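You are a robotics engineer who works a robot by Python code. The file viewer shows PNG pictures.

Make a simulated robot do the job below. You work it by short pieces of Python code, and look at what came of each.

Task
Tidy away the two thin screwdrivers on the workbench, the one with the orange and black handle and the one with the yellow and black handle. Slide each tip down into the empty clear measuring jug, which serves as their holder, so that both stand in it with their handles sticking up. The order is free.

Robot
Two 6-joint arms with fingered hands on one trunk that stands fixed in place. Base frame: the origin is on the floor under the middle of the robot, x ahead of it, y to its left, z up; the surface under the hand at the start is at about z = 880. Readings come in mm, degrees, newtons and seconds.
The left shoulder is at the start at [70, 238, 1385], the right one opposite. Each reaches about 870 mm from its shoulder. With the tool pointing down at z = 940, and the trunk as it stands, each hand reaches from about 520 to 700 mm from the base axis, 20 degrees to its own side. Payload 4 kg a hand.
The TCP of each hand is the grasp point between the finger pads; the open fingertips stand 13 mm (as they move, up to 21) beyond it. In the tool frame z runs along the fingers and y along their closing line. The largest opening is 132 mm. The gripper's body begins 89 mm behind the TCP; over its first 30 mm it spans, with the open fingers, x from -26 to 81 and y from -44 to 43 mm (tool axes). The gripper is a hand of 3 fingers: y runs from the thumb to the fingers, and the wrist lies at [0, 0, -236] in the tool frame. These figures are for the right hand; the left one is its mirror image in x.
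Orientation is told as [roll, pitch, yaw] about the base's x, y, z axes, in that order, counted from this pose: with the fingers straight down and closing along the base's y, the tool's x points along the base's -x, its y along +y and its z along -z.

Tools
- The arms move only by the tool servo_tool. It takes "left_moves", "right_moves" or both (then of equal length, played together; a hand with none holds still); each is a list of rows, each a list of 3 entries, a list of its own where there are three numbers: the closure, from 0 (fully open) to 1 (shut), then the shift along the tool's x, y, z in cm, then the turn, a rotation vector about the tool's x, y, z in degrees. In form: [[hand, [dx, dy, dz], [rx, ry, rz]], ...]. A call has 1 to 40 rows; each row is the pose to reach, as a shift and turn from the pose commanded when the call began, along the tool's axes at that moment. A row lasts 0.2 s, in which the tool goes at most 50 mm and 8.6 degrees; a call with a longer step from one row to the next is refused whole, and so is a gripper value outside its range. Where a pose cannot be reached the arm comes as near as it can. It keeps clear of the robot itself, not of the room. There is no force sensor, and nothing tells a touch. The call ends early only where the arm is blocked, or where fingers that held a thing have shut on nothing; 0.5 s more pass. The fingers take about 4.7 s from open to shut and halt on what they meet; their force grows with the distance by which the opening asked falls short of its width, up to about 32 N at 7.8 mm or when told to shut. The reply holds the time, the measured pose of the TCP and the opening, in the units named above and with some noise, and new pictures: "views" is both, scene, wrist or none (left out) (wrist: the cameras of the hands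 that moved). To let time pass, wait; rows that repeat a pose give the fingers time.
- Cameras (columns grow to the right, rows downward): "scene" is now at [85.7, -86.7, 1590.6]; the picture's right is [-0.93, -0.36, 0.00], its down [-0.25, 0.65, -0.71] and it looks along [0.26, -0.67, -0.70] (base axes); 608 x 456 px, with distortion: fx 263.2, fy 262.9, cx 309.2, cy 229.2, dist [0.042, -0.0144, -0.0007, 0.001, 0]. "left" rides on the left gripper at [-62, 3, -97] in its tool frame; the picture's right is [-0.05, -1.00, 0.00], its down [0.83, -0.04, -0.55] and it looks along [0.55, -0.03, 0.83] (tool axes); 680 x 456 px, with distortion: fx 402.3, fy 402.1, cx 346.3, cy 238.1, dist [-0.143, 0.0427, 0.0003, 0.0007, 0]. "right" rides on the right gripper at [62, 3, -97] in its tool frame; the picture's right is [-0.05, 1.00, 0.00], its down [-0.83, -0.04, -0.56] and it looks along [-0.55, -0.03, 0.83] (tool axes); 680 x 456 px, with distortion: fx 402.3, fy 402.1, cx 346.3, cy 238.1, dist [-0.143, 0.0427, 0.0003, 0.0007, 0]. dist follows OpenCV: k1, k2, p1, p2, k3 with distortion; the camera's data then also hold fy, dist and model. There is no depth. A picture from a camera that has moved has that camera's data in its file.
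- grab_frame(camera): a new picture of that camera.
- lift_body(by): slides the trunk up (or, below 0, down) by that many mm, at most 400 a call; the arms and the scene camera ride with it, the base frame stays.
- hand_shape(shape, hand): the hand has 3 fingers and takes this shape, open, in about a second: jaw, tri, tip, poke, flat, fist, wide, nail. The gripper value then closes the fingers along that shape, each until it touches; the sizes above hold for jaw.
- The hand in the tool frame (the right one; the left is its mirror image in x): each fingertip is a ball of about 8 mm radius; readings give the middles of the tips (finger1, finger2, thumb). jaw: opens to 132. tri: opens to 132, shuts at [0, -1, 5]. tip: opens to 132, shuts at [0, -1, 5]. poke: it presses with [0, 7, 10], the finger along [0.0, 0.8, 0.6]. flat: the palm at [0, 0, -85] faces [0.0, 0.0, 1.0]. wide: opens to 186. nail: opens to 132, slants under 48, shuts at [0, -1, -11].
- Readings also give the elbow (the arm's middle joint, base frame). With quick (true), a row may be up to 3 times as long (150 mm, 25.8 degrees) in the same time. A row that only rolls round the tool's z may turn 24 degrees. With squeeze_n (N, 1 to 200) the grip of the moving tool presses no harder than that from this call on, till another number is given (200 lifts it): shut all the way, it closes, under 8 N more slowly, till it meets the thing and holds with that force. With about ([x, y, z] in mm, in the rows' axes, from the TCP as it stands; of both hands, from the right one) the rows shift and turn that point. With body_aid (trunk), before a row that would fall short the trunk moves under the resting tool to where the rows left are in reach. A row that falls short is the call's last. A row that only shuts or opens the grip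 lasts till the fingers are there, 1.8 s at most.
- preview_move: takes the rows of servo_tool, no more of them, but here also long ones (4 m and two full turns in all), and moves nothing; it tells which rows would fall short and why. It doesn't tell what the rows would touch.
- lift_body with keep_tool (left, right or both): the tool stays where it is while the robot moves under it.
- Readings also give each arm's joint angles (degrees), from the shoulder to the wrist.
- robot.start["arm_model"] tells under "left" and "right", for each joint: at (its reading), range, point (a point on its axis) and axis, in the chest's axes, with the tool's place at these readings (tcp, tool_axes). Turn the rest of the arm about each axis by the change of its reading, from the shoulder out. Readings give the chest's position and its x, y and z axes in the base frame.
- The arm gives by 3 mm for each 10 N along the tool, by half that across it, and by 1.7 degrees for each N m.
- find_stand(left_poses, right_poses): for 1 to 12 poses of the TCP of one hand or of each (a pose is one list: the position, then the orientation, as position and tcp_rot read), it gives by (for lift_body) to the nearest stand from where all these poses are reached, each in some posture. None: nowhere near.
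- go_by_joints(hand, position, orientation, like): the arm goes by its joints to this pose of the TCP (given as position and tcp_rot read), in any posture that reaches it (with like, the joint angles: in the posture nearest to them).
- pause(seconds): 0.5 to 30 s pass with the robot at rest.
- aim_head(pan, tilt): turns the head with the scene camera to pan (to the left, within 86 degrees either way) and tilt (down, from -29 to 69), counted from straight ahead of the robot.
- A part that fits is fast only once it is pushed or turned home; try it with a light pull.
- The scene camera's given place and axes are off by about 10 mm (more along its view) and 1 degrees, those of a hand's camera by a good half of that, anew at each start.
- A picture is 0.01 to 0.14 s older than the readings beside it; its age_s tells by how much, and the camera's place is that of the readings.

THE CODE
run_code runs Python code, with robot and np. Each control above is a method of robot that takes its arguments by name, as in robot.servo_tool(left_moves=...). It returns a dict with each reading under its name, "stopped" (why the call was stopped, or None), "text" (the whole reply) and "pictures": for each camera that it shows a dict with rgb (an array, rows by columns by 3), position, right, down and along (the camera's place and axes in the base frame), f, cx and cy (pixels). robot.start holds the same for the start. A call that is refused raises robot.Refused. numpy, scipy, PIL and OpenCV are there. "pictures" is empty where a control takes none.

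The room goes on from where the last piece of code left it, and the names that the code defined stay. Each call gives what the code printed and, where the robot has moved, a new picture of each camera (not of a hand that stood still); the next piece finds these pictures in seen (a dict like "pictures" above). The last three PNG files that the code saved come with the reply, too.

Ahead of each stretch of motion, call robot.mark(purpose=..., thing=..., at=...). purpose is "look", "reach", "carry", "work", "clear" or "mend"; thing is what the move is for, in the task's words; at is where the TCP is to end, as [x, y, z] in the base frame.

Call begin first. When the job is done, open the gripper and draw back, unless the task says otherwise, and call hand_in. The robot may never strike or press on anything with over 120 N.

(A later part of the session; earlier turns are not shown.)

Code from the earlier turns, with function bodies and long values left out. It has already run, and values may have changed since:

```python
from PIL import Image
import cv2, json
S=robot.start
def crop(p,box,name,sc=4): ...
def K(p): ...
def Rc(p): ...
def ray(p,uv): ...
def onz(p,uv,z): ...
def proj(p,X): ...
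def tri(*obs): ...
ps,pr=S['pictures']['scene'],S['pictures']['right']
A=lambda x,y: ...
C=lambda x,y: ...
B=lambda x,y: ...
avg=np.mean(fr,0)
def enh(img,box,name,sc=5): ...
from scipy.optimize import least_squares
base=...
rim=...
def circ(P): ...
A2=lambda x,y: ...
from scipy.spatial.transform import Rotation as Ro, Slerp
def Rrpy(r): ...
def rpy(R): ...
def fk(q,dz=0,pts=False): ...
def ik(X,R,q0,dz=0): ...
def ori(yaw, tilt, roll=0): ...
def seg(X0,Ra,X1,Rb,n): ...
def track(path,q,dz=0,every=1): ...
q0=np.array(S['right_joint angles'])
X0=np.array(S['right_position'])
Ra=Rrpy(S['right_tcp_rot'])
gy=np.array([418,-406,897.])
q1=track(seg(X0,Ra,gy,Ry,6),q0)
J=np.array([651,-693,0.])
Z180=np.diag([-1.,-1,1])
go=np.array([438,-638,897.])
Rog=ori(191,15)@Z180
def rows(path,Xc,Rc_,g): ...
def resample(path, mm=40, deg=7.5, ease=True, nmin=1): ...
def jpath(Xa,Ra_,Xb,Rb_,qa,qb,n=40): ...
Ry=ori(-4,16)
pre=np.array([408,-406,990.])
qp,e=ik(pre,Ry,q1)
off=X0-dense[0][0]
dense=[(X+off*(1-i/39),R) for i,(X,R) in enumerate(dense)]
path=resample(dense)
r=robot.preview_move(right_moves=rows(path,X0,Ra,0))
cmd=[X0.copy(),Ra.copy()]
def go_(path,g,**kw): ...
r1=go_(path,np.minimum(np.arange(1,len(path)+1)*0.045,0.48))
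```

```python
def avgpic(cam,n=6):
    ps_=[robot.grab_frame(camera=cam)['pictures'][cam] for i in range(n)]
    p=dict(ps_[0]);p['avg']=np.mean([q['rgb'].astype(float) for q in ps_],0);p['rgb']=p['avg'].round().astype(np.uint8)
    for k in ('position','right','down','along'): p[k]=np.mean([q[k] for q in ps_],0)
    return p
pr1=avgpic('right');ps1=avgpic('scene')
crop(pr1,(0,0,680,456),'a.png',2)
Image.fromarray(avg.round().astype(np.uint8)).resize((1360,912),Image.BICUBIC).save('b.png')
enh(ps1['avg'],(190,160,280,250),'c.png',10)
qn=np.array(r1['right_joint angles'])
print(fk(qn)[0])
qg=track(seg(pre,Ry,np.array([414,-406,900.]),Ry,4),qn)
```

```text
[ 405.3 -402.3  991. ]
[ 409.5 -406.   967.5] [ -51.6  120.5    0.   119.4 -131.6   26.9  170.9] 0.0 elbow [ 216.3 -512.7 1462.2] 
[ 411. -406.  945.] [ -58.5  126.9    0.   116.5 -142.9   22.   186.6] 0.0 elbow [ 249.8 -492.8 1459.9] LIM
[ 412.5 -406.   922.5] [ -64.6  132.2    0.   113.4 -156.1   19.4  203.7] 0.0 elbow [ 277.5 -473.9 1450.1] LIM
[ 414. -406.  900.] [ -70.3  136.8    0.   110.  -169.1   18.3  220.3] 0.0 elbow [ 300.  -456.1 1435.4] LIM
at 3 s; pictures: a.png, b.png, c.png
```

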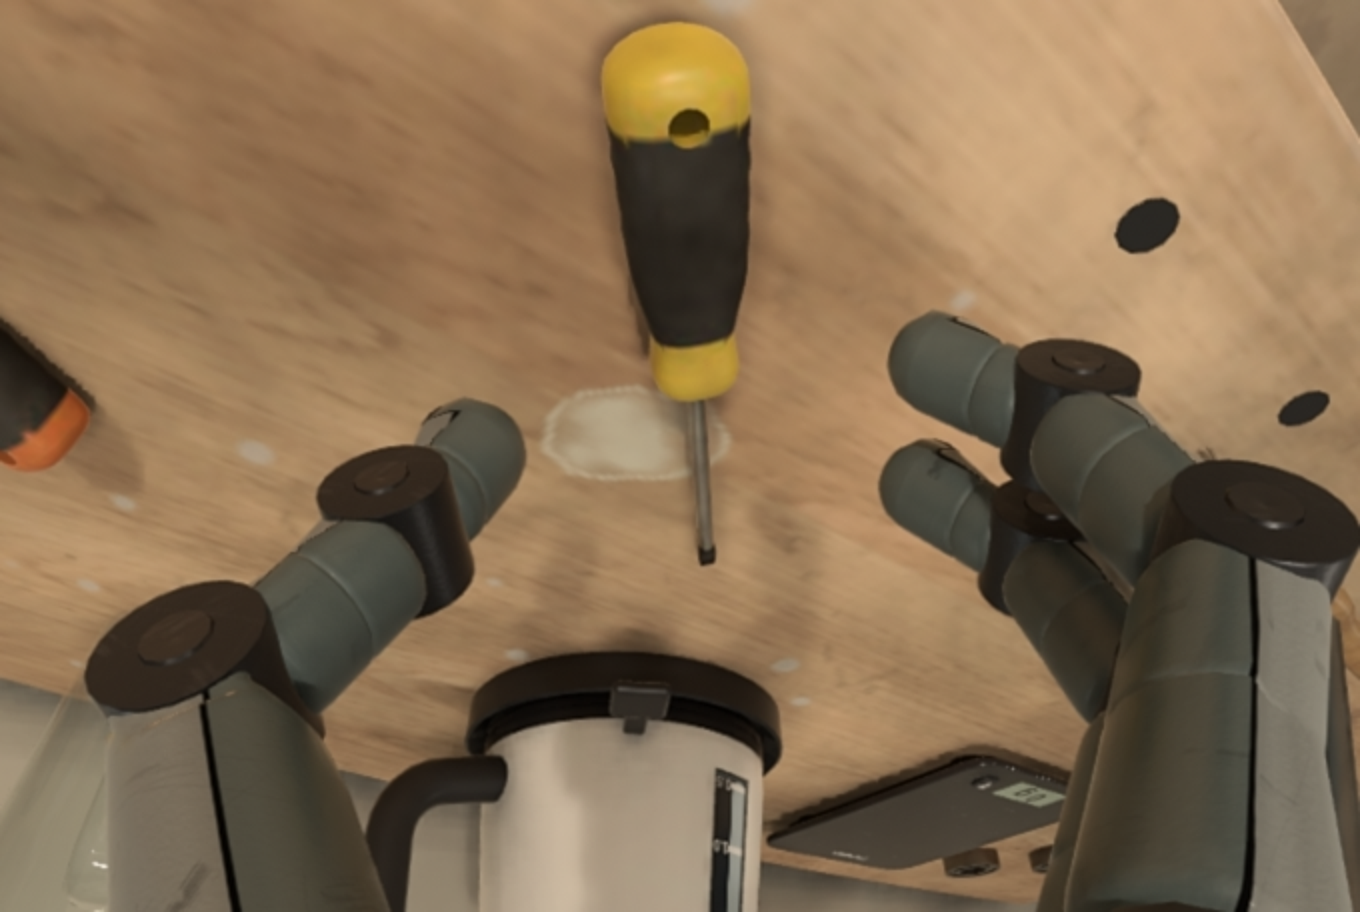

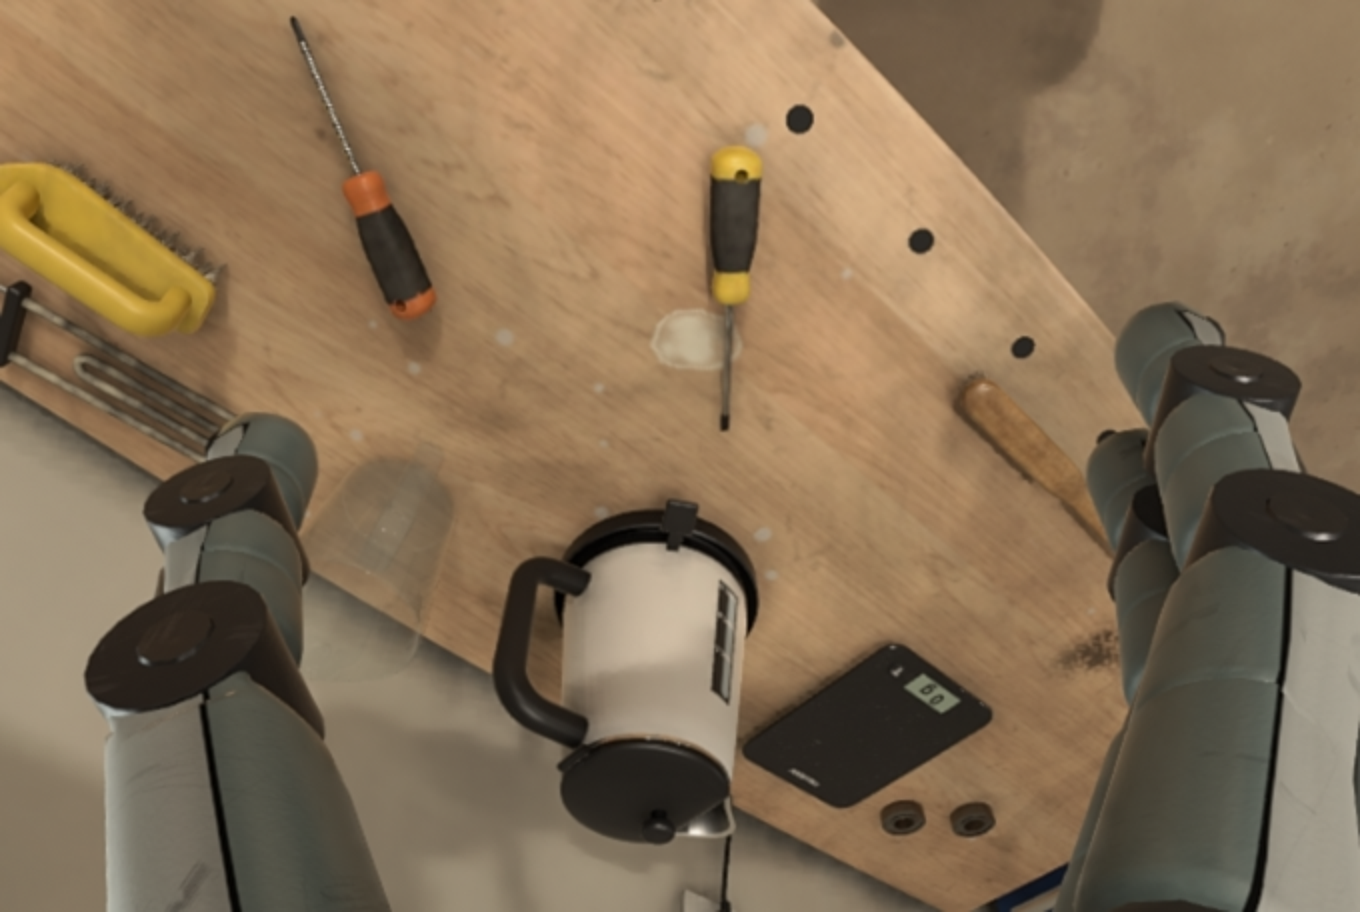

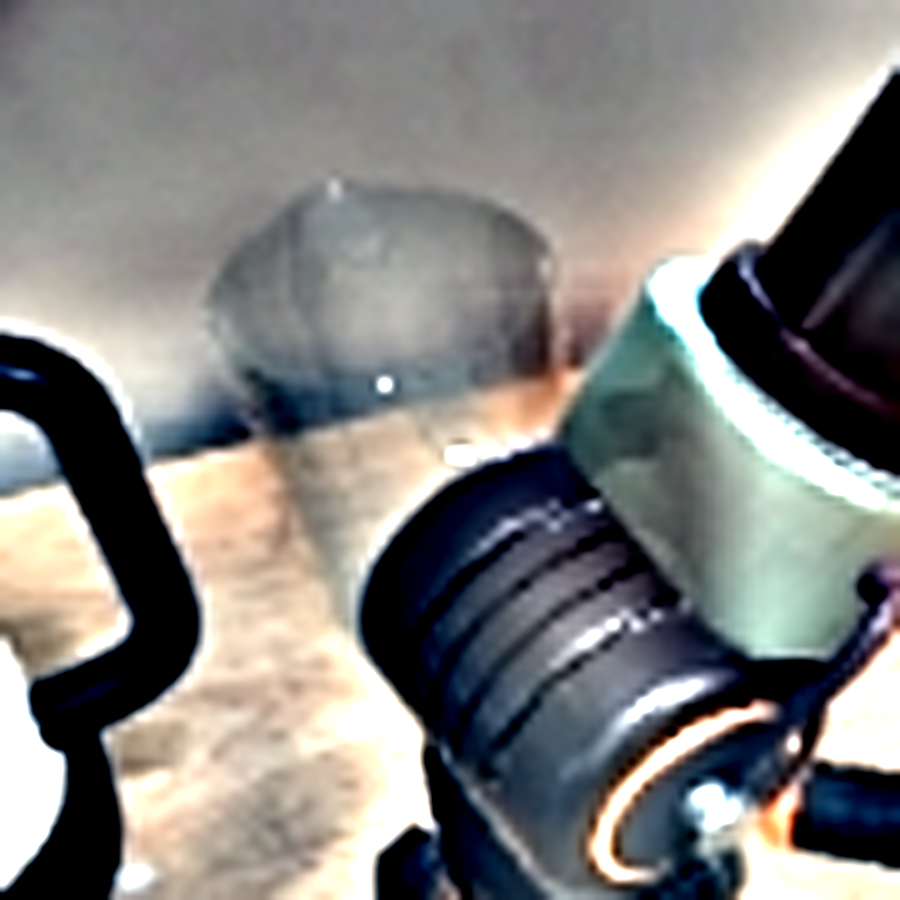

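```python
H=lambda x,y:(x/2-.5,y/2-.5)
tp=[((921,241),(1147,225)),((1022,347),(1303,408)),((847,273),(962,299)),((505,337),(254,451)),((414,368),(123,502)),((356,435),(89,585)),((601,512),(516,655)),((763,535),(786,666)),((771,575),(800,701)),((604,444),(493,582))]
for a,b in tp: print(tri((pr,H(*a)),(pr1,H(*b))))
print('tip',tri((pr,H(724.5,430)),(pr1,H(708,563))))
print('hole',tri((pr,H(741,176)),(pr1,H(689,128))))
Xm=np.array(r1['right_position']);Rm=Rrpy(r1['right_tcp_rot'])
print('tips proj',(proj(pr1,Xm+np.array(r1['right_fingertips'])@Rm.T)+.5)*2)
def adj(p,v):
    q=dict(p);R=Rc(p);q['position']=np.array(p['position'])+R@v[:3]
    R2=R@Ro.from_rotvec(np.radians(v[3:6])).as_matrix();q['right'],q['down'],q['along']=R2.T;return q
tipobs=np.array([H(937,360),H(924,485),H(477,448)])
def res(v):
    a,b=adj(pr,v),adj(pr1,v);o=[]
    for u,w in tp:
        o+=list(proj(a,onz(b,H(*w),v[6]))[0]-H(*u))
    o+=list(((proj(b,Xm+np.array(r1['right_fingertips'])@Rm.T)-tipobs)/3).ravel())
    return np.r_[o,v[:3]/4,v[3:6]/.5]
s=least_squares(res,np.r_[np.zeros(6),880]);print(s.x.round(2),s.fun,np.sqrt(np.diag(np.linalg.inv(s.jac.T@s.jac))))
vr=s.x[:6];zt=s.x[6]
```

```text
(array([ 450. , -278.8,  876.5]), [1.1, 1.1])
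(array([ 533.5, -193.9,  875.3]), [1.1, 1.1])
(array([ 470.4, -329.5,  877.9]), [0.9, 0.9])
(array([ 507.9, -575.7,  874.2]), [0.6, 0.6])
(array([ 529.4, -650.4,  873.1]), [0.9, 0.9])
(array([ 585.5, -712.9,  872.6]), [1.1, 1.1])
(array([ 668.7, -522.7,  874.7]), [0.3, 0.3])
(array([ 699.7, -388.2,  874.6]), [0.2, 0.2])
(array([ 745.4, -381.3,  873.9]), [0.4, 0.4])
(array([ 602.7, -513.1,  874.5]), [0.0, 0.0])
tip (array([ 591.1, -417.8,  880.9]), [0.0, 0.0])
hole (array([ 392.2, -402.3,  914.7]), [0.6, 0.6])
tips proj [[949.5 367.8]
 [923.6 499.4]
 [426.7 467.3]]
[ -3.1   2.9 -11.5   0.1   0.   -0.2 880.8] [ 0.4  0.1  0.4  0.3  0.   0.2 -0.3 -0.3 -0.  -0.1  0.2  0.  -0.1  0.2
  0.1 -0.1 -0.1 -0.5 -0.4 -0.3  1.5  0.2 -0.3 -0.4 -1.5  0.4 -0.8  0.7
 -2.9  0.1  0.  -0.4] [0.7 0.7 1.8 0.1 0.1 0.3 1.2]
at 3 s; pictures: none, as the robot has not moved
```

```python
def res2(v):
    a,b=adj(pr,v),adj(pr1,v);o=[]
    for u,w in tp: o+=list((proj(a,onz(b,H(*w),v[6]))[0]-H(*u))/.4)
    return np.r_[o,v[:3]/4,v[3:6]/.5]
s2=least_squares(res2,np.r_[np.zeros(6),880]);print(s2.x.round(2),s2.fun,np.sqrt(np.diag(np.linalg.inv(s2.jac.T@s2.jac))))
def ball(p,c,r):
    d=c-p['position'];d/=np.linalg.norm(d);u=np.cross(d,[0.1,0.2,1]);u/=np.linalg.norm(u);w=np.cross(d,u)
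    t=np.linspace(0,2*np.pi,40)[:,None];return c+r*(np.cos(t)*u+np.sin(t)*w)
def draw(img,p,P,col,sc,org=(0,0)):
    uv=((proj(p,P)+.5-org)*sc).round().astype(np.int32);cv2.polylines(img,[uv],False,col,1,cv2.LINE_AA)
for nm,p,rr in (('a.png',pr,S),('b.png',pr1,r1)):
    img=cv2.resize(p['rgb'][120:320],None,fx=2,fy=2,interpolation=cv2.INTER_CUBIC)
    T=np.array(rr['right_position'])+np.array(rr['right_fingertips'])@Rrpy(rr['right_tcp_rot']).T
    for v,col in ((np.zeros(6),(255,0,0)),(vr,(0,255,0)),(s2.x[:6],(0,0,255))):
        for c in T: draw(img,adj(p,v),ball(adj(p,v),c,8),col,2,(0,120))
    Image.fromarray(img).save(nm)
```

```text
[ -0.7   1.7  -2.1  -0.3  -0.1  -0.3 876.6] [ 0.3  0.1 -0.1  0.1 -0.1  0.1  0.1 -0.8  0.5 -0.2  0.3  0.7 -0.1  1.2
  0.2  0.2 -0.3 -0.3 -0.7 -0.6 -0.2  0.4 -0.5 -0.6 -0.1 -0.6] [3.9 3.6 3.3 0.1 0.1 0.1 2.6]
at 3 s; pictures: a.png, b.png
```

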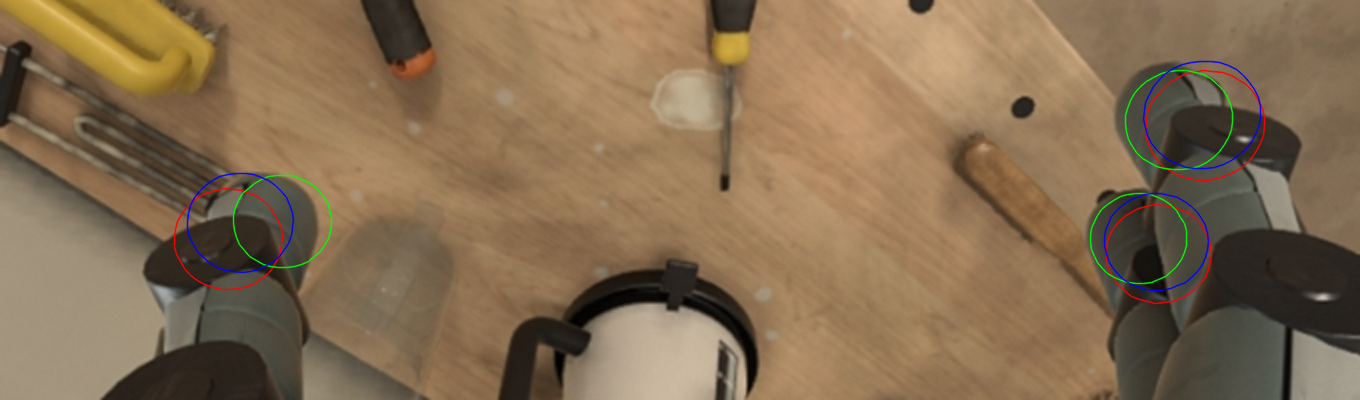

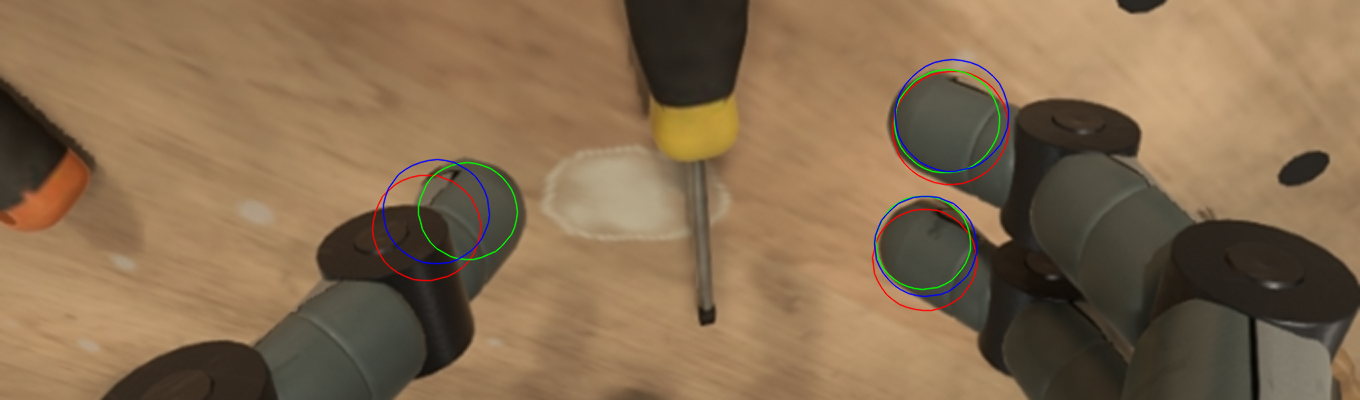

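```python
T0=X0+np.array(S['right_fingertips'])@Ra.T;T1=Xm+np.array(r1['right_fingertips'])@Rm.T
ob0=np.array([H(1169,356),H(1135,478),H(268,461)]);ob1=np.array([H(941,362),H(926,486),H(476,448)])
def res3(v):
    a,b=adj(pr,v),adj(pr1,v);o=[]
    for u,w in tp: o+=list((proj(a,onz(b,H(*w),v[6]))[0]-H(*u))/.7)
    o+=list(((proj(b,T1)-ob1)/3).ravel())+list(((proj(a,T0)-ob0)/3).ravel())
    return np.r_[o,v[:3]/4,v[3:6]/.5]
s3=least_squares(res3,np.r_[np.zeros(6),880]);print(s3.x.round(2),s3.fun[20:])
vr=s3.x[:6];zt=s3.x[6]
a,b=adj(pr,vr),adj(pr1,vr)
print('tip',tri((a,H(724.5,430)),(b,H(708,563))))
print('hole',tri((a,H(741,176)),(b,H(689,128))))
for nm,l,r_ in (('cap',(602,82),(750,88)),('mid',(620,215),(750,215)),('collar',(651,362),(739,360))):
    for z in (zt+14,zt+17):
        L,Rr=onz(b,H(*l),z),onz(b,H(*r_),z);print(nm,(L+Rr)/2,np.linalg.norm(L-Rr).round(1))
print('butt',onz(b,H(675,21),zt+17),onz(a,H(736,146),zt+17))
# scene camera correction
sp=[(onz(a,H(799,119),zt),(254,320)),(onz(a,H(921,241),zt),(209.5,336.5)),(onz(a,H(1022,347),zt),(159.5,355)),
(onz(a,C(1031,270),zt),A(483,800)),(onz(a,C(529,674),zt),A(458,505)),(onz(a,C(348,737),zt),A(490,426)),(onz(a,C(718,776),zt),A(349,552)),(onz(a,C(232,871),zt),A(469,353)),(onz(a,H(763,535),zt),A(38,622)),(onz(a,H(601,512),zt),A(218,489)),
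(T0[0],A(361,268)),(T0[1],A(300,250)),(T0[2],A(553,38))]
s4=least_squares(lambda v:np.r_[np.concatenate([(proj(adj(ps,v),X)[0]-u)/.6 for X,u in sp]),v[:3]/8,v[3:]/1],np.zeros(6));print(s4.x,s4.fun);vs=s4.x
sc=adj(ps1,vs)
rimS=[A2(*q) for q in [(208,320),(225,265),(280,212),(440,188),(510,210),(552,262),(240,375)]]
baseS=[A2(*q) for q in [(335,600),(360,650),(420,675),(560,635),(582,580)]]
def rj(v):
    o=[]
    for p,pts,z,r in ((a,base,zt,v[2]),(sc,baseS,zt,v[2]),(a,rim,v[4],v[3]),(sc,rimS,v[4],v[3])):
        o+=[np.linalg.norm(onz(p,q,z)[:2]-v[:2])-r for q in pts]
    return o
sj=least_squares(rj,[651,-693,48,59,1020]);print('jug',sj.x,sj.fun)
print('spout',onz(sc,A2(333,182),sj.x[4]))
print('kettle handle',tri((a,(254,345)),(sc,(196,198))),'lid',tri((a,H(658,825)),(sc,(142,195))))
for z in (990,960,935):
    qt,_=ik(np.array([412,-406,z]),Ry,q1);print(z,qt)
    for t in np.linspace(0,1,7):
        X,R=fk(qn+(qt-qn)*t);print('  ',X,rpy(R))
```

```text
[ -2.4   2.8 -10.5   0.    0.   -0.2 880.4] [ 0.4 -0.3 -1.  -0.6 -2.3  0.4  1.3  0.6  0.3  0.1  1.3 -0.  -0.6  0.7
 -2.6  0.   0.  -0.5]
tip (array([ 590.3, -419.9,  885.7]), [0.1, 0.1])
hole (array([ 391.1, -404.7,  912.3]), [0.4, 0.4])
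cap [ 389.1 -406.8  894.4] 33.3
cap [ 387.9 -406.6  897.4] 32.7
mid [ 422.8 -408.9  894.4] 32.9
mid [ 421.  -408.7  897.4] 32.3
collar [ 472.  -412.   894.4] 26.1
collar [ 469.4 -411.7  897.4] 25.7
butt [ 374.1 -405.1  897.4] [ 375.3 -407.2  897.4]
[ 0.5 -0.3 17.7  0.1 -0.9 -1.5] [ 0.3 -1.  -0.2 -0.4  0.5 -0.2  0.9  0.2  0.5  0.1 -0.5  0.2 -0.3  0.2
 -0.4  0.3 -0.7  0.2 -0.1  0.3 -0.4 -0.3 -0.2  0.   0.7  0.8  0.1 -0.
  2.2  0.1 -0.9 -1.5]
jug [ 654.5 -699.9   49.2   60.1 1025. ] [ 0.1 -1.9 -3.8 -0.9  1.2  1.1  2.1  1.3 -0.8  2.3 -2.9 -2.1  1.2  3.7
 -0.6 -1.2  0.6  0.5  0.6  0.3 -1.6 -1.1 -2.4 -2.2  1.9 -1.3 -2.3  3.1
  1.1 -0.2 -0.   4.2]
spout [ 707.9 -746.4 1025. ]
kettle handle (array([ 669.3, -568.8, 1070.5]), [3.4, 3.4]) lid (array([ 760.5, -475.7, 1115.5]), [0.9, 0.9])
990 [ -17.6   65.3    0.   121.4 -128.7   73.7  123.8]
   [ 405.3 -402.3  991. ] [ -0.1 -16.   -3.7]
   [ 409.3 -418.7  996.2] [ -1.7 -17.6  -4.3]
   [ 410.8 -429.4  998.5] [ -2.7 -18.4  -4.9]
   [ 410.7 -433.7  998.3] [ -3.1 -18.5  -5.3]
   [ 410.4 -431.4  996.2] [ -2.8 -18.1  -5.4]
   [ 410.6 -422.1  993.1] [ -1.7 -17.2  -5. ]
   [ 412. -406.  990.] [ -0. -16.  -4.]
960 [ -16.7   56.4    0.   118.2 -134.5   75.6  118.1]
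   [ 405.3 -402.3  991. ] [ -0.1 -16.   -3.7]
   [ 410.6 -423.4  993.8] [ -1.9 -18.2  -4.2]
   [ 412.2 -437.6  992.5] [ -3.2 -19.3  -4.7]
   [ 411.6 -443.7  987.3] [ -3.8 -19.5  -5.1]
   [ 410.6 -440.8  979.1] [ -3.4 -18.9  -5.3]
   [ 410.4 -428.3  969.4] [ -2.2 -17.6  -5. ]
   [ 412. -406.  960.] [ -0. -16.  -4.]
935 [ -16.3   50.5    0.   115.1 -138.6   75.6  113.9]
   [ 405.3 -402.3  991. ] [ -0.1 -16.   -3.7]
   [ 412.2 -427.1  992.1] [ -2.1 -18.7  -4.1]
   [ 414.1 -444.3  987.9] [ -3.6 -20.1  -4.5]
   [ 413.2 -452.1  978.6] [ -4.2 -20.4  -5. ]
   [ 411.4 -448.9  965.3] [ -3.9 -19.6  -5.3]
   [ 410.5 -433.7  949.9] [ -2.5 -18.   -5.1]
   [ 412. -406.  935.] [  0. -16.  -4.]
at 3 s; pictures: none, as the robot has not moved
```

```python
Ry=ori(-3.8,16)
tgt=np.array([410,-408,945.])
qt,_=ik(tgt,Ry,q1)
robot.mark(purpose='reach',thing='screwdriver with the yellow and black handle',at=[411,-408,900])
r2=robot.go_by_joints(hand='right',position=tgt.tolist(),orientation=rpy(Ry).tolist(),like=qt.tolist())
print(r2['text'])
cmd[0],cmd[1]=tgt.copy(),Ry.copy()
```

```text
clock: 6.4
left_position: [313.5, 325.7, 1249.0]
left_tcp_rot: [0.0, 0.2, 0.1]
left_finger_gap: 131.9
left_shape: jaw
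left_fingertips: [[-11.8, 74.2, 5.2], [12.3, 73.4, 5.3], [-0.1, -75.7, 3.8]]
left_joint angles: [11.8, 118.0, 0.0, 139.5, -62.3, 77.6, -46.6]
left_elbow: [70.9, 521.3, 1537.9]
right_position: [410.5, -407.6, 944.0]
right_tcp_rot: [-0.1, -15.7, -3.8]
right_finger_gap: 67.9
right_shape: jaw
right_fingertips: [[11.8, 42.3, 5.4], [-11.9, 41.3, 5.2], [-0.6, -42.9, 3.6]]
right_joint angles: [-17.1, 53.8, 0.0, 116.7, -136.5, 75.2, 116.0]
right_elbow: [44.0, -497.7, 1199.8]
trunk travel left (down, up): [-831.0, 109.0]
chest position: [1.8, 1.1, 1384.1]
chest axes: [[1.0, 0.0, -0.0013], [0.0, 1.0, 0.0001], [0.0013, -0.0001, 1.0]]
head pan, tilt: [-68.7, 44.4]
at 6 s; pictures: scene, right
```

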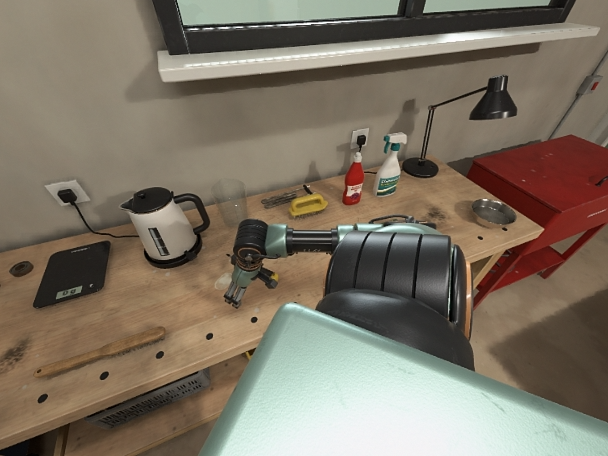

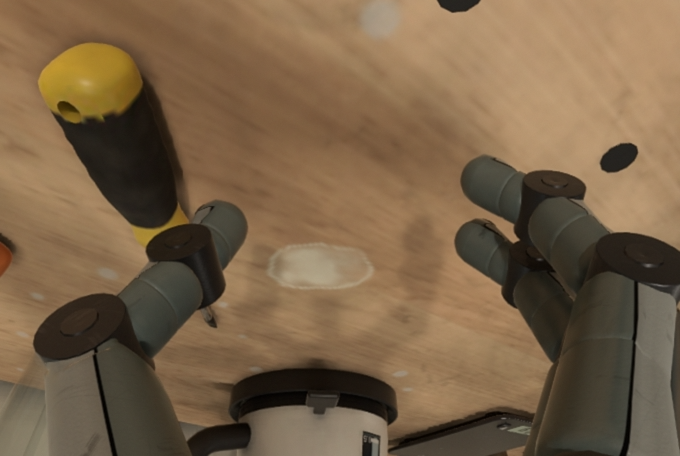

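```python
pr2=avgpic('right');ps2=avgpic('scene')
print(np.abs(pr2['avg']-seen['right']['rgb']).mean())
crop(pr2,(0,0,680,456),'a.png',2)
crop(ps2,(160,150,360,320),'b.png',5)
enh(ps2['avg'],(190,160,280,250),'c.png',10)
c=adj(pr2,vr)
print('hole',tri((a,H(921,241)),(b,H(1147,225)),(c,(619,157))))
print('spot',tri((a,C(1031,270)),(c,(380,18))))
print('tip',onz(c,(214,327),885.5))
```

```text
11.133928341073272
hole (array([ 445.3, -280.4,  884.4]), [0.3, 1.0, 0.7])
spot (array([ 370.5, -393.7,  889.1]), [0.6, 0.6])
tip [ 580.4 -531.8  885.5]
at 6 s; pictures: a.png, b.png, c.png
```

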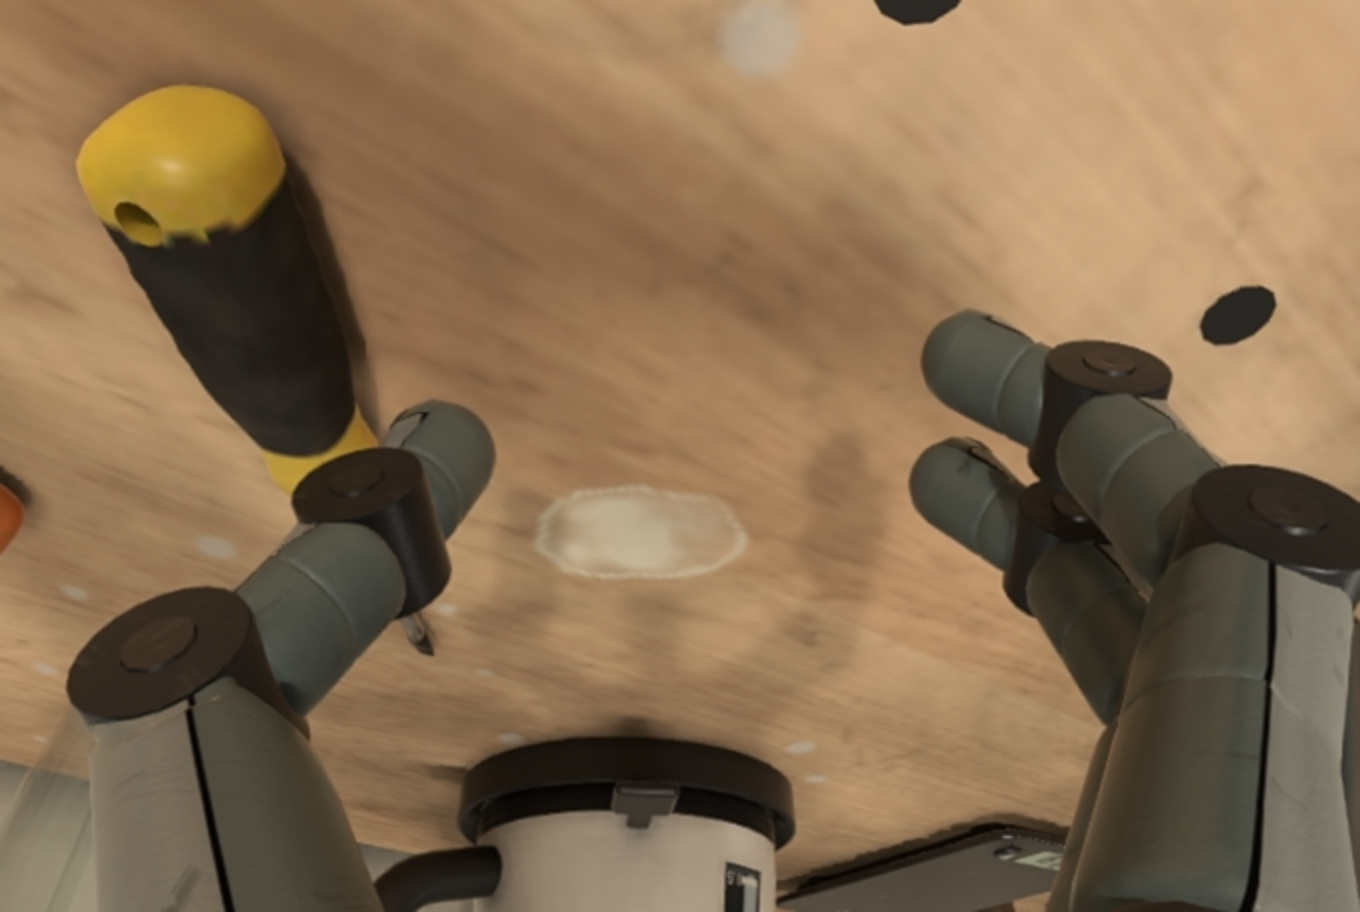

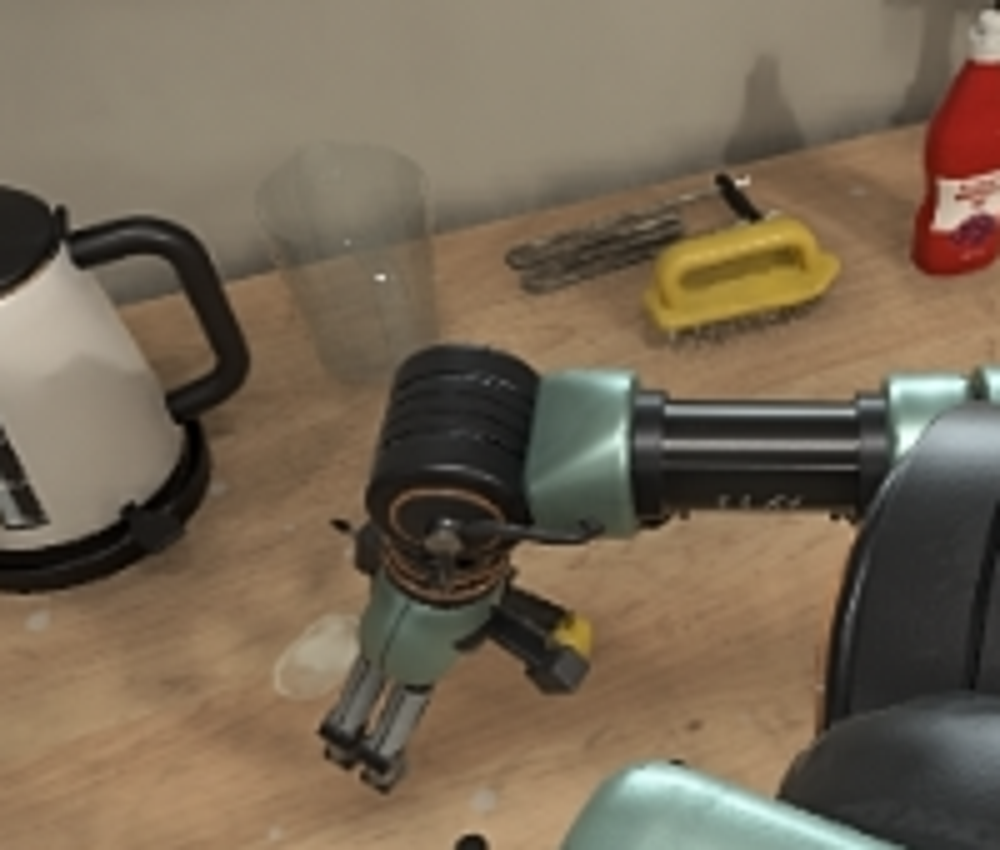

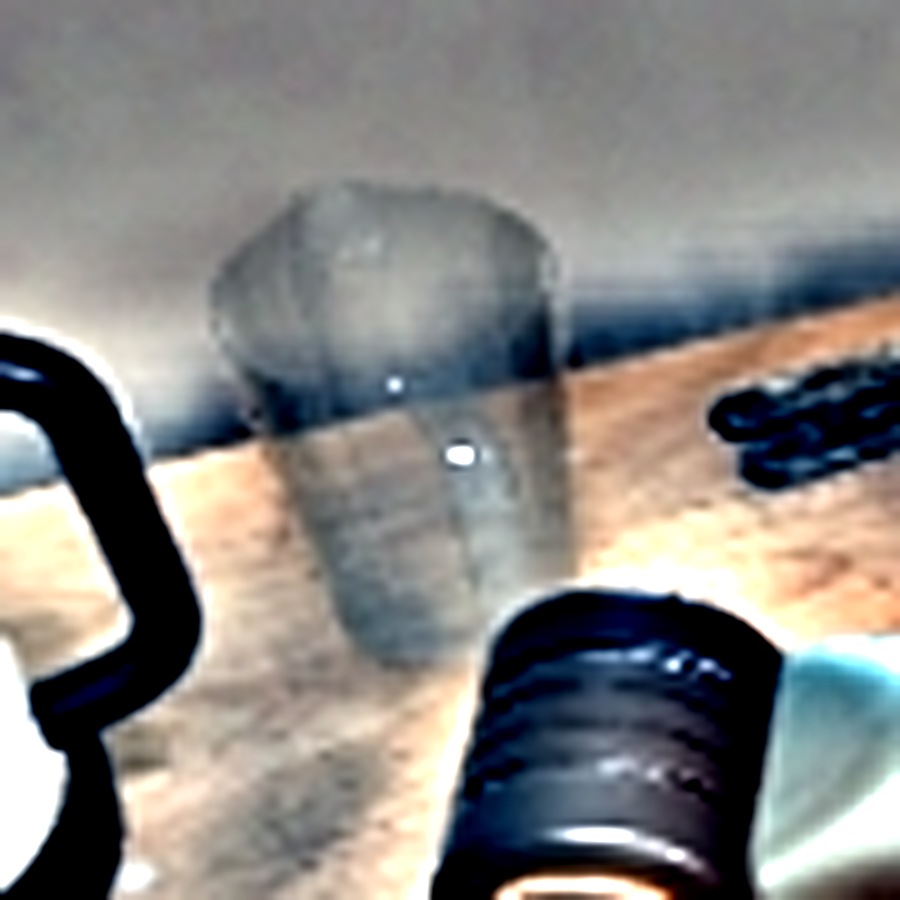

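```python
obs=[[(921,241),(1147,225),(1238,315)],[(1022,347),(1303,408),None],[(847,273),(962,299),None],[(505,337),(254,451),(214,547)],[(414,368),(123,502),(74,593)],[(356,435),(89,585),(45,669)],[(601,512),(516,655),(512,739)],[(763,535),(786,666),(800,748)],[(771,575),(800,701),(816,779)],[(604,444),(493,582),(484,673)],[(755.5,135),None,(760,38)],[(599,388),None,(446,610)]]
T2=np.array(r2['right_position'])+np.array(r2['right_fingertips'])@Rrpy(r2['right_tcp_rot']).T
ob2=np.array([H(973,361),H(956,484),H(445,449)])
P0=np.array([onz(a,H(*o[0]),880)[:2] for o in obs])
def res5(v,full=False):
    cams=[adj(adj(p,v[:6]),v[7+6*i:13+6*i]) for i,p in enumerate((pr,pr1,pr2))];o=[]
    if full: return cams
    P=v[25:].reshape(-1,2)
    for X,ob in zip(P,obs):
        for p,u in zip(cams,ob):
            if u is not None: o+=list((proj(p,[*X,v[6]])[0]-H(*u))/.5)
    for p,T,ob in zip((pr,pr1,pr2),(T0,T1,T2),(ob0,ob1,ob2)): o+=list(((proj(adj(p,v[:6]),T)-ob)/3).ravel())
    return np.r_[o,v[:3]/5,v[3:6]/.5,v[7:25]/np.tile([.5,.5,.5,.1,.1,.1],3)]
s5=least_squares(res5,np.r_[vr,880,np.zeros(18),P0.ravel()]);print(s5.x[:25].round(2),s5.fun[:-24],np.sqrt(np.diag(np.linalg.inv(s5.jac.T@s5.jac)))[:7])
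vr=s5.x[:6];zt=s5.x[6];a,b,c=res5(s5.x,True)
tipy=onz(c,H(430,655),zt+4);print('tip',tipy,onz(adj(ps2,vs),A(332,521),zt+4))
def axis_from_edges(p,l,r_,z):
    o,d1=ray(p,l);_,d2=ray(p,r_);d=(d1+d2);d/=np.linalg.norm(d);t=(z-o[2])/d[2]
    return o+t*d, round(2*t*np.sin(np.arccos(d1@d2)/2),1)
for l,r_,z in (((78,165),(284,155),16.5),((150,305),(322,280),16),((268,468),(372,430),13)):
    print(axis_from_edges(c,H(*l),H(*r_),zt+z))
print('butt',onz(adj(ps2,vs),A(592,645),zt+17))
print('old',axis_from_edges(b,H(602,82),H(750,88),zt+16.5),axis_from_edges(b,H(620,215),H(750,215),zt+16),onz(b,H(708,563),zt+4))
print('hole',onz(c,H(137,222),zt+31))
```

```text
[ -2.7   1.6 -10.4  -0.1   0.1  -0.2 882.5  -0.1  -0.1   0.1   0.   -0.
   0.    0.2   0.7  -0.6  -0.1  -0.   -0.   -0.2  -0.6   0.5   0.1   0.1
   0. ] [ 0.1 -0.2  0.5  0.2 -0.5 -0.2 -0.  -0.   0.   0.  -0.5 -0.1  0.2  0.1
 -0.3 -0.4 -0.1  0.6  0.3 -0.4  0.2 -0.1 -0.5  0.4  0.4 -0.3  0.4  0.2
 -0.6 -0.   0.3  0.   0.3  0.5  0.6 -0.3 -0.8 -0.1 -0.3 -0.1 -0.7 -0.2
  0.8  0.4  0.1 -0.1  0.5 -0.  -0.5  0.2 -0.7 -0.5  0.1  0.1  0.3  0.2
  0.6  0.6 -0.2 -0.2 -0.1  0.1  0.1 -0.1  1.4  1.3  0.3  0.8  1.3  0.9
  0.5  0.6 -1.   0.2 -2.3  1.3  0.  -2.3 -1.1 -1.8  0.9 -1. ] [0.6 0.4 0.9 0.1 0.2 0.2 1.1]
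tip [ 575.6 -528.9  886.5] [ 574.  -529.5  886.5]
(array([ 371.5, -497. ,  899. ]), np.float64(34.1))
(array([ 400.9, -502.5,  898.5]), np.float64(33.7))
(array([ 451.5, -509.1,  895.5]), np.float64(27.0))
butt [ 358.7 -501.4  899.5]
old (array([ 387.4, -406.4,  899. ]), np.float64(32.4)) (array([ 420.7, -408.5,  898.5]), np.float64(32.1)) [ 591.  -419.7  886.5]
hole [ 374.6 -501.5  913.5]
at 6 s; pictures: none, as the robot has not moved
```

```python
def bez(ctrl,Ra_,Rb_,n=60,rot=(0,1)):
    from scipy.special import comb
    ctrl=np.array(ctrl,float);m=len(ctrl)-1;sl=Slerp([0,1],Ro.from_matrix([Ra_,Rb_]));out=[]
    for t in np.linspace(0,1,n):
        X=sum(comb(m,k)*t**k*(1-t)**(m-k)*ctrl[k] for k in range(m+1))
        out.append((X,sl(np.clip((t-rot[0])/(rot[1]-rot[0]),0,1)).as_matrix()))
    return out
gy=np.array([394,-500.7,901.5]);Ry=ori(-8.9,16)
path=resample(bez([cmd[0],[402,-455,960],[393,-501,965],[393,-501,950],gy],cmd[1],Ry,rot=(0,.6)),mm=22)
track(path,r2['right_joint angles'])
robot.mark(purpose='mend',thing='screwdriver with the yellow and black handle',at=gy.tolist())
r3=go_(path,0.48)
```

```text
[ 408.9 -414.4  947. ] [ -18.2   56.6    0.   116.3 -134.7   72.9  117.1] 0.0 elbow [  43.2 -504.1 1207.6] 
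[ 406.6 -427.4  950.6] [ -20.5   62.     0.   115.8 -131.4   68.8  119.4] 0.0 elbow [  45.3 -519.6 1233.2] 
[ 403.3 -446.2  954.7] [ -24.9   70.7    0.   114.8 -126.6   61.4  123.1] 0.0 elbow [  52.7 -539.1 1276.1] 
[ 399.8 -465.3  956.8] [ -32.5   83.1    0.   113.4 -121.4   50.   129.2] 0.0 elbow [  74.6 -554.8 1336.1] 
[ 396.3 -484.3  954.6] [ -37.6   90.     0.   110.7 -118.2   42.9  132.2] 4.1 elbow [  93.7 -557.1 1366.4] 
[ 393.9 -497.4  941.2] [ -39.8   90.     0.   108.2 -117.8   39.8  131.3] 1.0 elbow [  93.  -557.1 1365.5] 
[ 393.7 -500.5  922. ] [ -54.8  106.7    0.   105.5 -121.2   22.7  148.6] 0.0 elbow [ 162.4 -543.6 1413.2] 
[ 393.9 -500.7  908.3] [ -61.1  112.7    0.   103.6 -128.8   16.8  161.4] 0.0 elbow [ 193.  -532.2 1418.4] 
[ 394.  -500.7  901.5] [ -63.8  115.3    0.   102.6 -134.4   14.6  169.1] 0.0 elbow [ 206.  -526.5 1418.2] 
stopped None
clock 8.0
right_position [399.5, -474.9, 953.8]
right_tcp_rot [-0.1, -15.8, -7.5]
right_finger_gap 67.9
right_fingertips [[11.8, 42.3, 5.4], [-11.9, 41.3, 5.2], [-0.6, -42.9, 3.6]]
right_joint angles [-37.0, 89.5, 0.0, 112.5, -119.7, 44.1, 133.3]
chest position [2.4, -0.3, 1384.2]
cmd [ 394.  -500.7  901.5] [  0.  -16.   -8.9]
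at 8 s; pictures: scene, right
```

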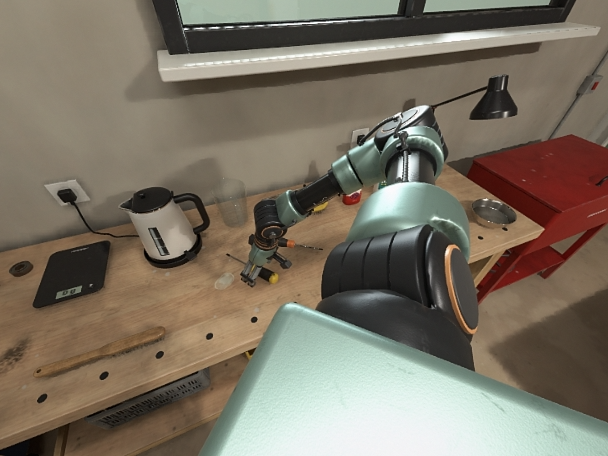

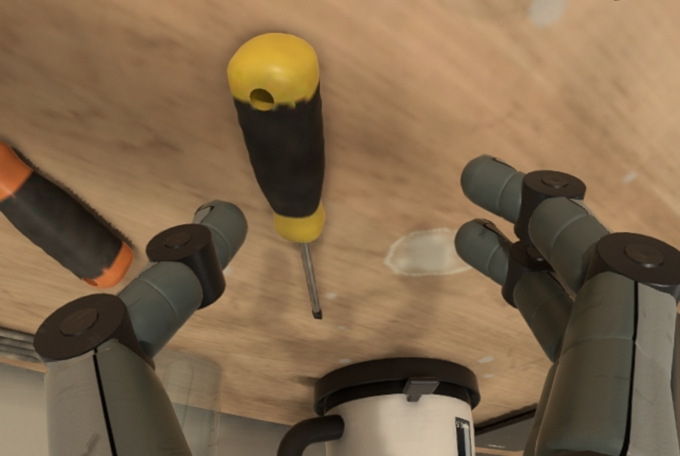

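```python
print(r3['text'])
print(robot.preview_move(right_moves=[[0.48,[0,0,0],[0,0,0]]])['text'])
Xn=np.array(r3['right_position']);Rn=Rrpy(r3['right_tcp_rot'])
print(Xn+np.array(r3['right_fingertips'])@Rn.T)
cmd[0],cmd[1]=Xn.copy(),Rn.copy()
gy=np.array([396,-501,902.]);Ry=ori(-8.9,7)
path=resample(bez([cmd[0],[398,-501,955],[396,-501,945],gy],cmd[1],Ry,rot=(0,.6)),mm=20,deg=4)
track(path,[-30,80,0,112,-120,50,130])
test=path+seg(gy,Ry,np.array([414,-406,900.]),ori(-4,16),5)
print(robot.preview_move(right_moves=rows(test,cmd[0],cmd[1],.48))['text'])
print('up branch');track(test,[-40,100,0,112,-120,40,140],every=3)
pr3=avgpic('right');d=adj(pr3,vr)
crop(pr3,(0,0,680,456),'a.png',2)
```

```text
clock: 8.0
left_position: [314.5, 325.5, 1247.9]
left_tcp_rot: [0.0, 0.2, 0.1]
left_finger_gap: 131.9
left_shape: jaw
left_fingertips: [[-11.8, 74.2, 5.2], [12.3, 73.4, 5.3], [-0.1, -75.7, 3.8]]
left_joint angles: [12.0, 118.1, 0.0, 139.4, -62.0, 77.6, -46.7]
left_elbow: [70.4, 519.3, 1537.4]
right_position: [399.5, -474.9, 953.8]
right_tcp_rot: [-0.1, -15.8, -7.5]
right_finger_gap: 67.9
right_shape: jaw
right_fingertips: [[11.8, 42.3, 5.4], [-11.9, 41.3, 5.2], [-0.6, -42.9, 3.6]]
right_joint angles: [-37.0, 89.5, 0.0, 112.5, -119.7, 44.1, 133.3]
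right_elbow: [90.1, -556.6, 1364.6]
right hand out of reach, approached as far as the arm can: row 5 (row 5: the arm can't take that pose from this posture; short by 10.0 mm and 1.0 degrees)
right joints allow a turn about the tool's z of: [40.0, -310.0]
trunk travel left (down, up): [-831.0, 109.0]
chest position: [2.4, -0.3, 1384.2]
chest axes: [[1.0, 0.0001, -0.001], [-0.0001, 1.0, 0.0004], [0.001, -0.0004, 1.0]]
head pan, tilt: [-68.7, 44.4]
every row is in reach
right fingertips at the last pose, as now bent (base frame): [[394.0, -431.0, 947.0], [417.0, -434.0, 953.0], [394.0, -517.0, 951.0]]
[[ 395.2 -431.7  945.3]
 [ 417.7 -435.6  952. ]
 [ 395.4 -517.6  950.6]]
[ 399.2 -480.3  953.9] [ -31.7   82.6    0.   110.6 -118.5   50.8  126.1] 0.0 elbow [  73.8 -554.4 1333.7] 
[ 398.4 -488.9  952.6] [ -27.1   77.8    0.   108.1 -117.    57.1  120.4] 0.0 elbow [  65.9 -549.9 1310.9] 
[ 397.4 -496.5  946.9] [ -20.4   70.4    0.   104.6 -117.9   66.5  114.1] 0.0 elbow [  60.5 -538.4 1273.3] 
[ 396.6 -500.   934.8] [ -15.7   63.9    0.   101.2 -120.8   72.9  109.7] 0.0 elbow [  60.8 -524.4 1240.9] 
[ 396.1 -500.9  918.8] [ -14.5   60.1    0.    99.2 -123.7   73.5  107.5] 0.0 elbow [  59.  -514.5 1222.6] 
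[ 396.  -501.   907.6] [ -13.7   57.6    0.    97.7 -125.7   73.7  105.9] 0.0 elbow [  58.4 -507.1 1210.6] 
[ 396. -501.  902.] [ -13.3   56.4    0.    96.9 -126.6   73.8  105.1] 0.0 elbow [  58.2 -503.4 1205. ] 
every row is in reach
right fingertips at the last pose, as now bent (base frame): [[406.0, -363.0, 893.0], [429.0, -364.0, 900.0], [412.0, -448.0, 897.0]]
up branch
[ 397.4 -496.5  946.9] [-50.1 109.6   0.  104.6 -98.5  29.6 129.9] 0.0 elbow [ 171.7 -538.5 1430.8] 
[ 396.  -501.   907.6] [-64.7 122.4   0.   97.7 -84.8  16.1 127. ] 0.0 elbow [ 238.1 -507.2 1431.2] 
[ 403.2 -463.   901.2] [ -67.2  127.4    0.   102.9 -120.8   12.2  166.1] 0.0 elbow [ 261.2 -491.1 1432.7] LIM
[ 414. -406.  900.] [ -70.3  136.8    0.   110.  -169.1   18.3  220.3] 0.0 elbow [ 300.  -456.1 1435.4] LIM
at 8 s; pictures: scene, a.png
```

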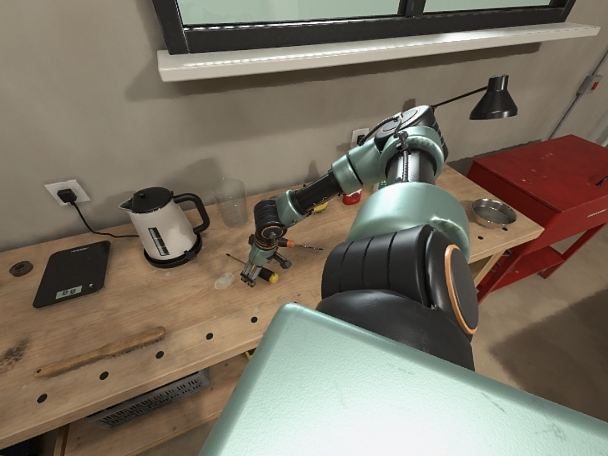

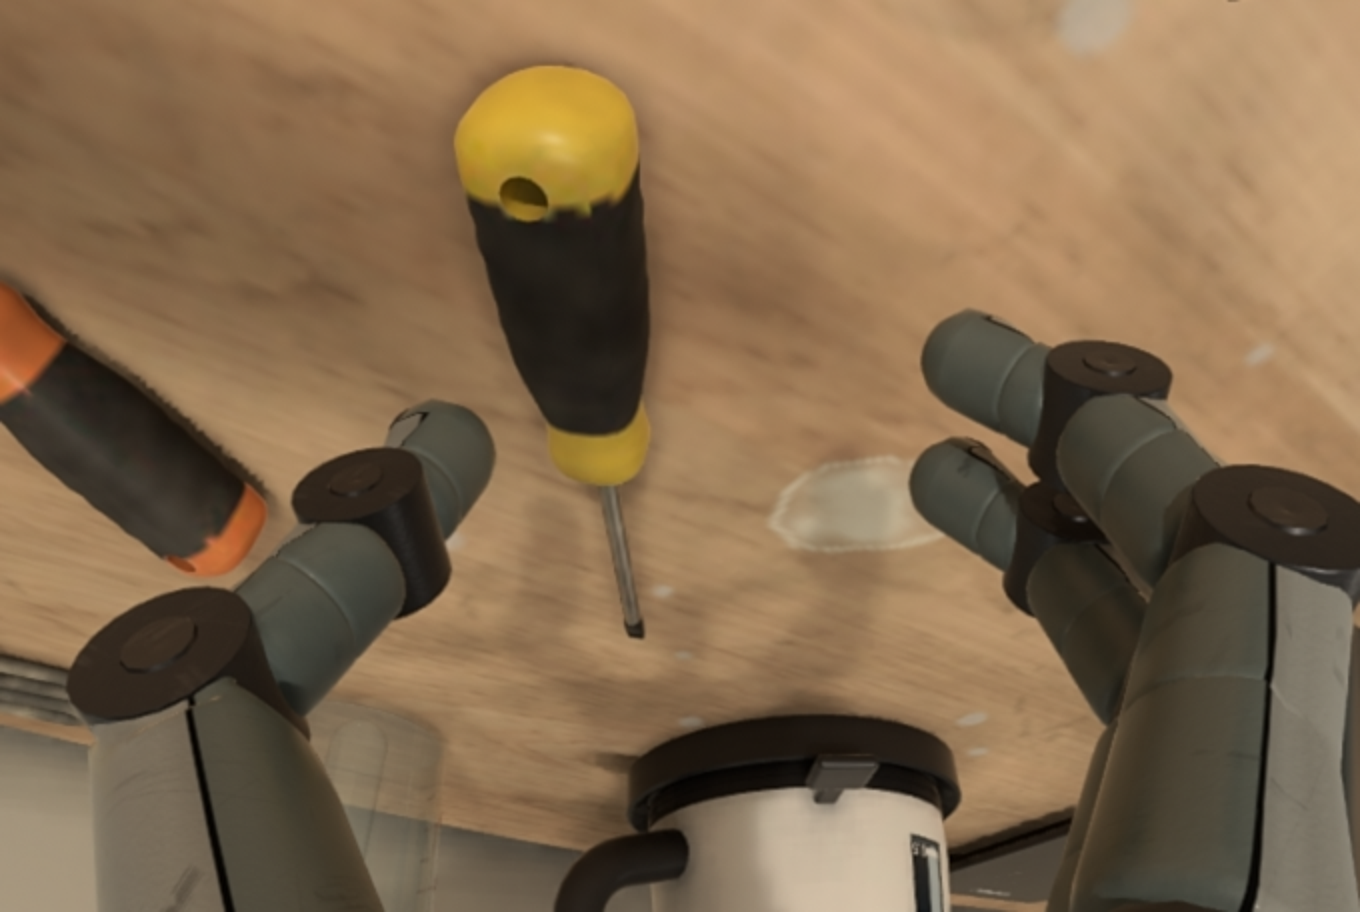

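```python
print('tip',tri((c,H(430,655)),(d,H(636,637))))
print('hole',tri((c,H(137,222)),(d,H(523,198))))
print('spot',tri((c,H(760,38)),(d,H(1094,17))))
e1=axis_from_edges(d,H(455,148),H(639,140),zt+16.5);e2=axis_from_edges(d,H(492,295),H(649,285),zt+16);print(e1,e2)
yy=np.interp(396,[e1[0][0],e2[0][0]],[e1[0][1],e2[0][1]]);print(yy)
assert abs(yy+501.3)<2.5
cmd[0]=Xn+[-1,1,1];cmd[1]=ori(-7.5,15.9)
gy=np.array([396,(yy-501.3)/2+.3,901.5])
path=resample(bez([cmd[0],[398,-501,955],[396,-501,945],gy],cmd[1],Ry,rot=(0,.6)),mm=20,deg=4)
test=path+seg(gy,Ry,np.array([414,-406,900.]),ori(-4,16),5)
assert 'every row' in robot.preview_move(right_moves=rows(test,cmd[0],cmd[1],.48))['text']
robot.mark(purpose='reach',thing='screwdriver with the yellow and black handle',at=gy.tolist())
r4=go_(path,[.48]*(len(path)-2)+[.53,.58])
```

```text
tip (array([ 578.8, -530.7,  883.8]), [0.8, 0.8])
hole (array([ 374.2, -501.4,  913.3]), [0.5, 0.5])
spot (array([ 372.4, -392.9,  880.2]), [0.5, 0.5])
(array([ 371.3, -497.9,  899. ]), np.float64(33.4)) (array([ 404.4, -503.2,  898.5]), np.float64(33.2))
-501.8130846244123
stopped None
clock 9.9
right_position [396.7, -501.1, 901.9]
right_tcp_rot [0.0, -6.9, -8.8]
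right_finger_gap 49.6
right_fingertips [[12.0, 33.2, 4.7], [-11.7, 32.9, 4.7], [-0.4, -32.4, 3.0]]
right_joint angles [-13.5, 56.4, 0.0, 97.2, -126.7, 73.9, 105.1]
chest position [2.1, -1.8, 1385.9]
cmd [ 396.  -501.3  901.5] [ 0.  -7.  -8.9]
at 10 s; pictures: scene, right
```

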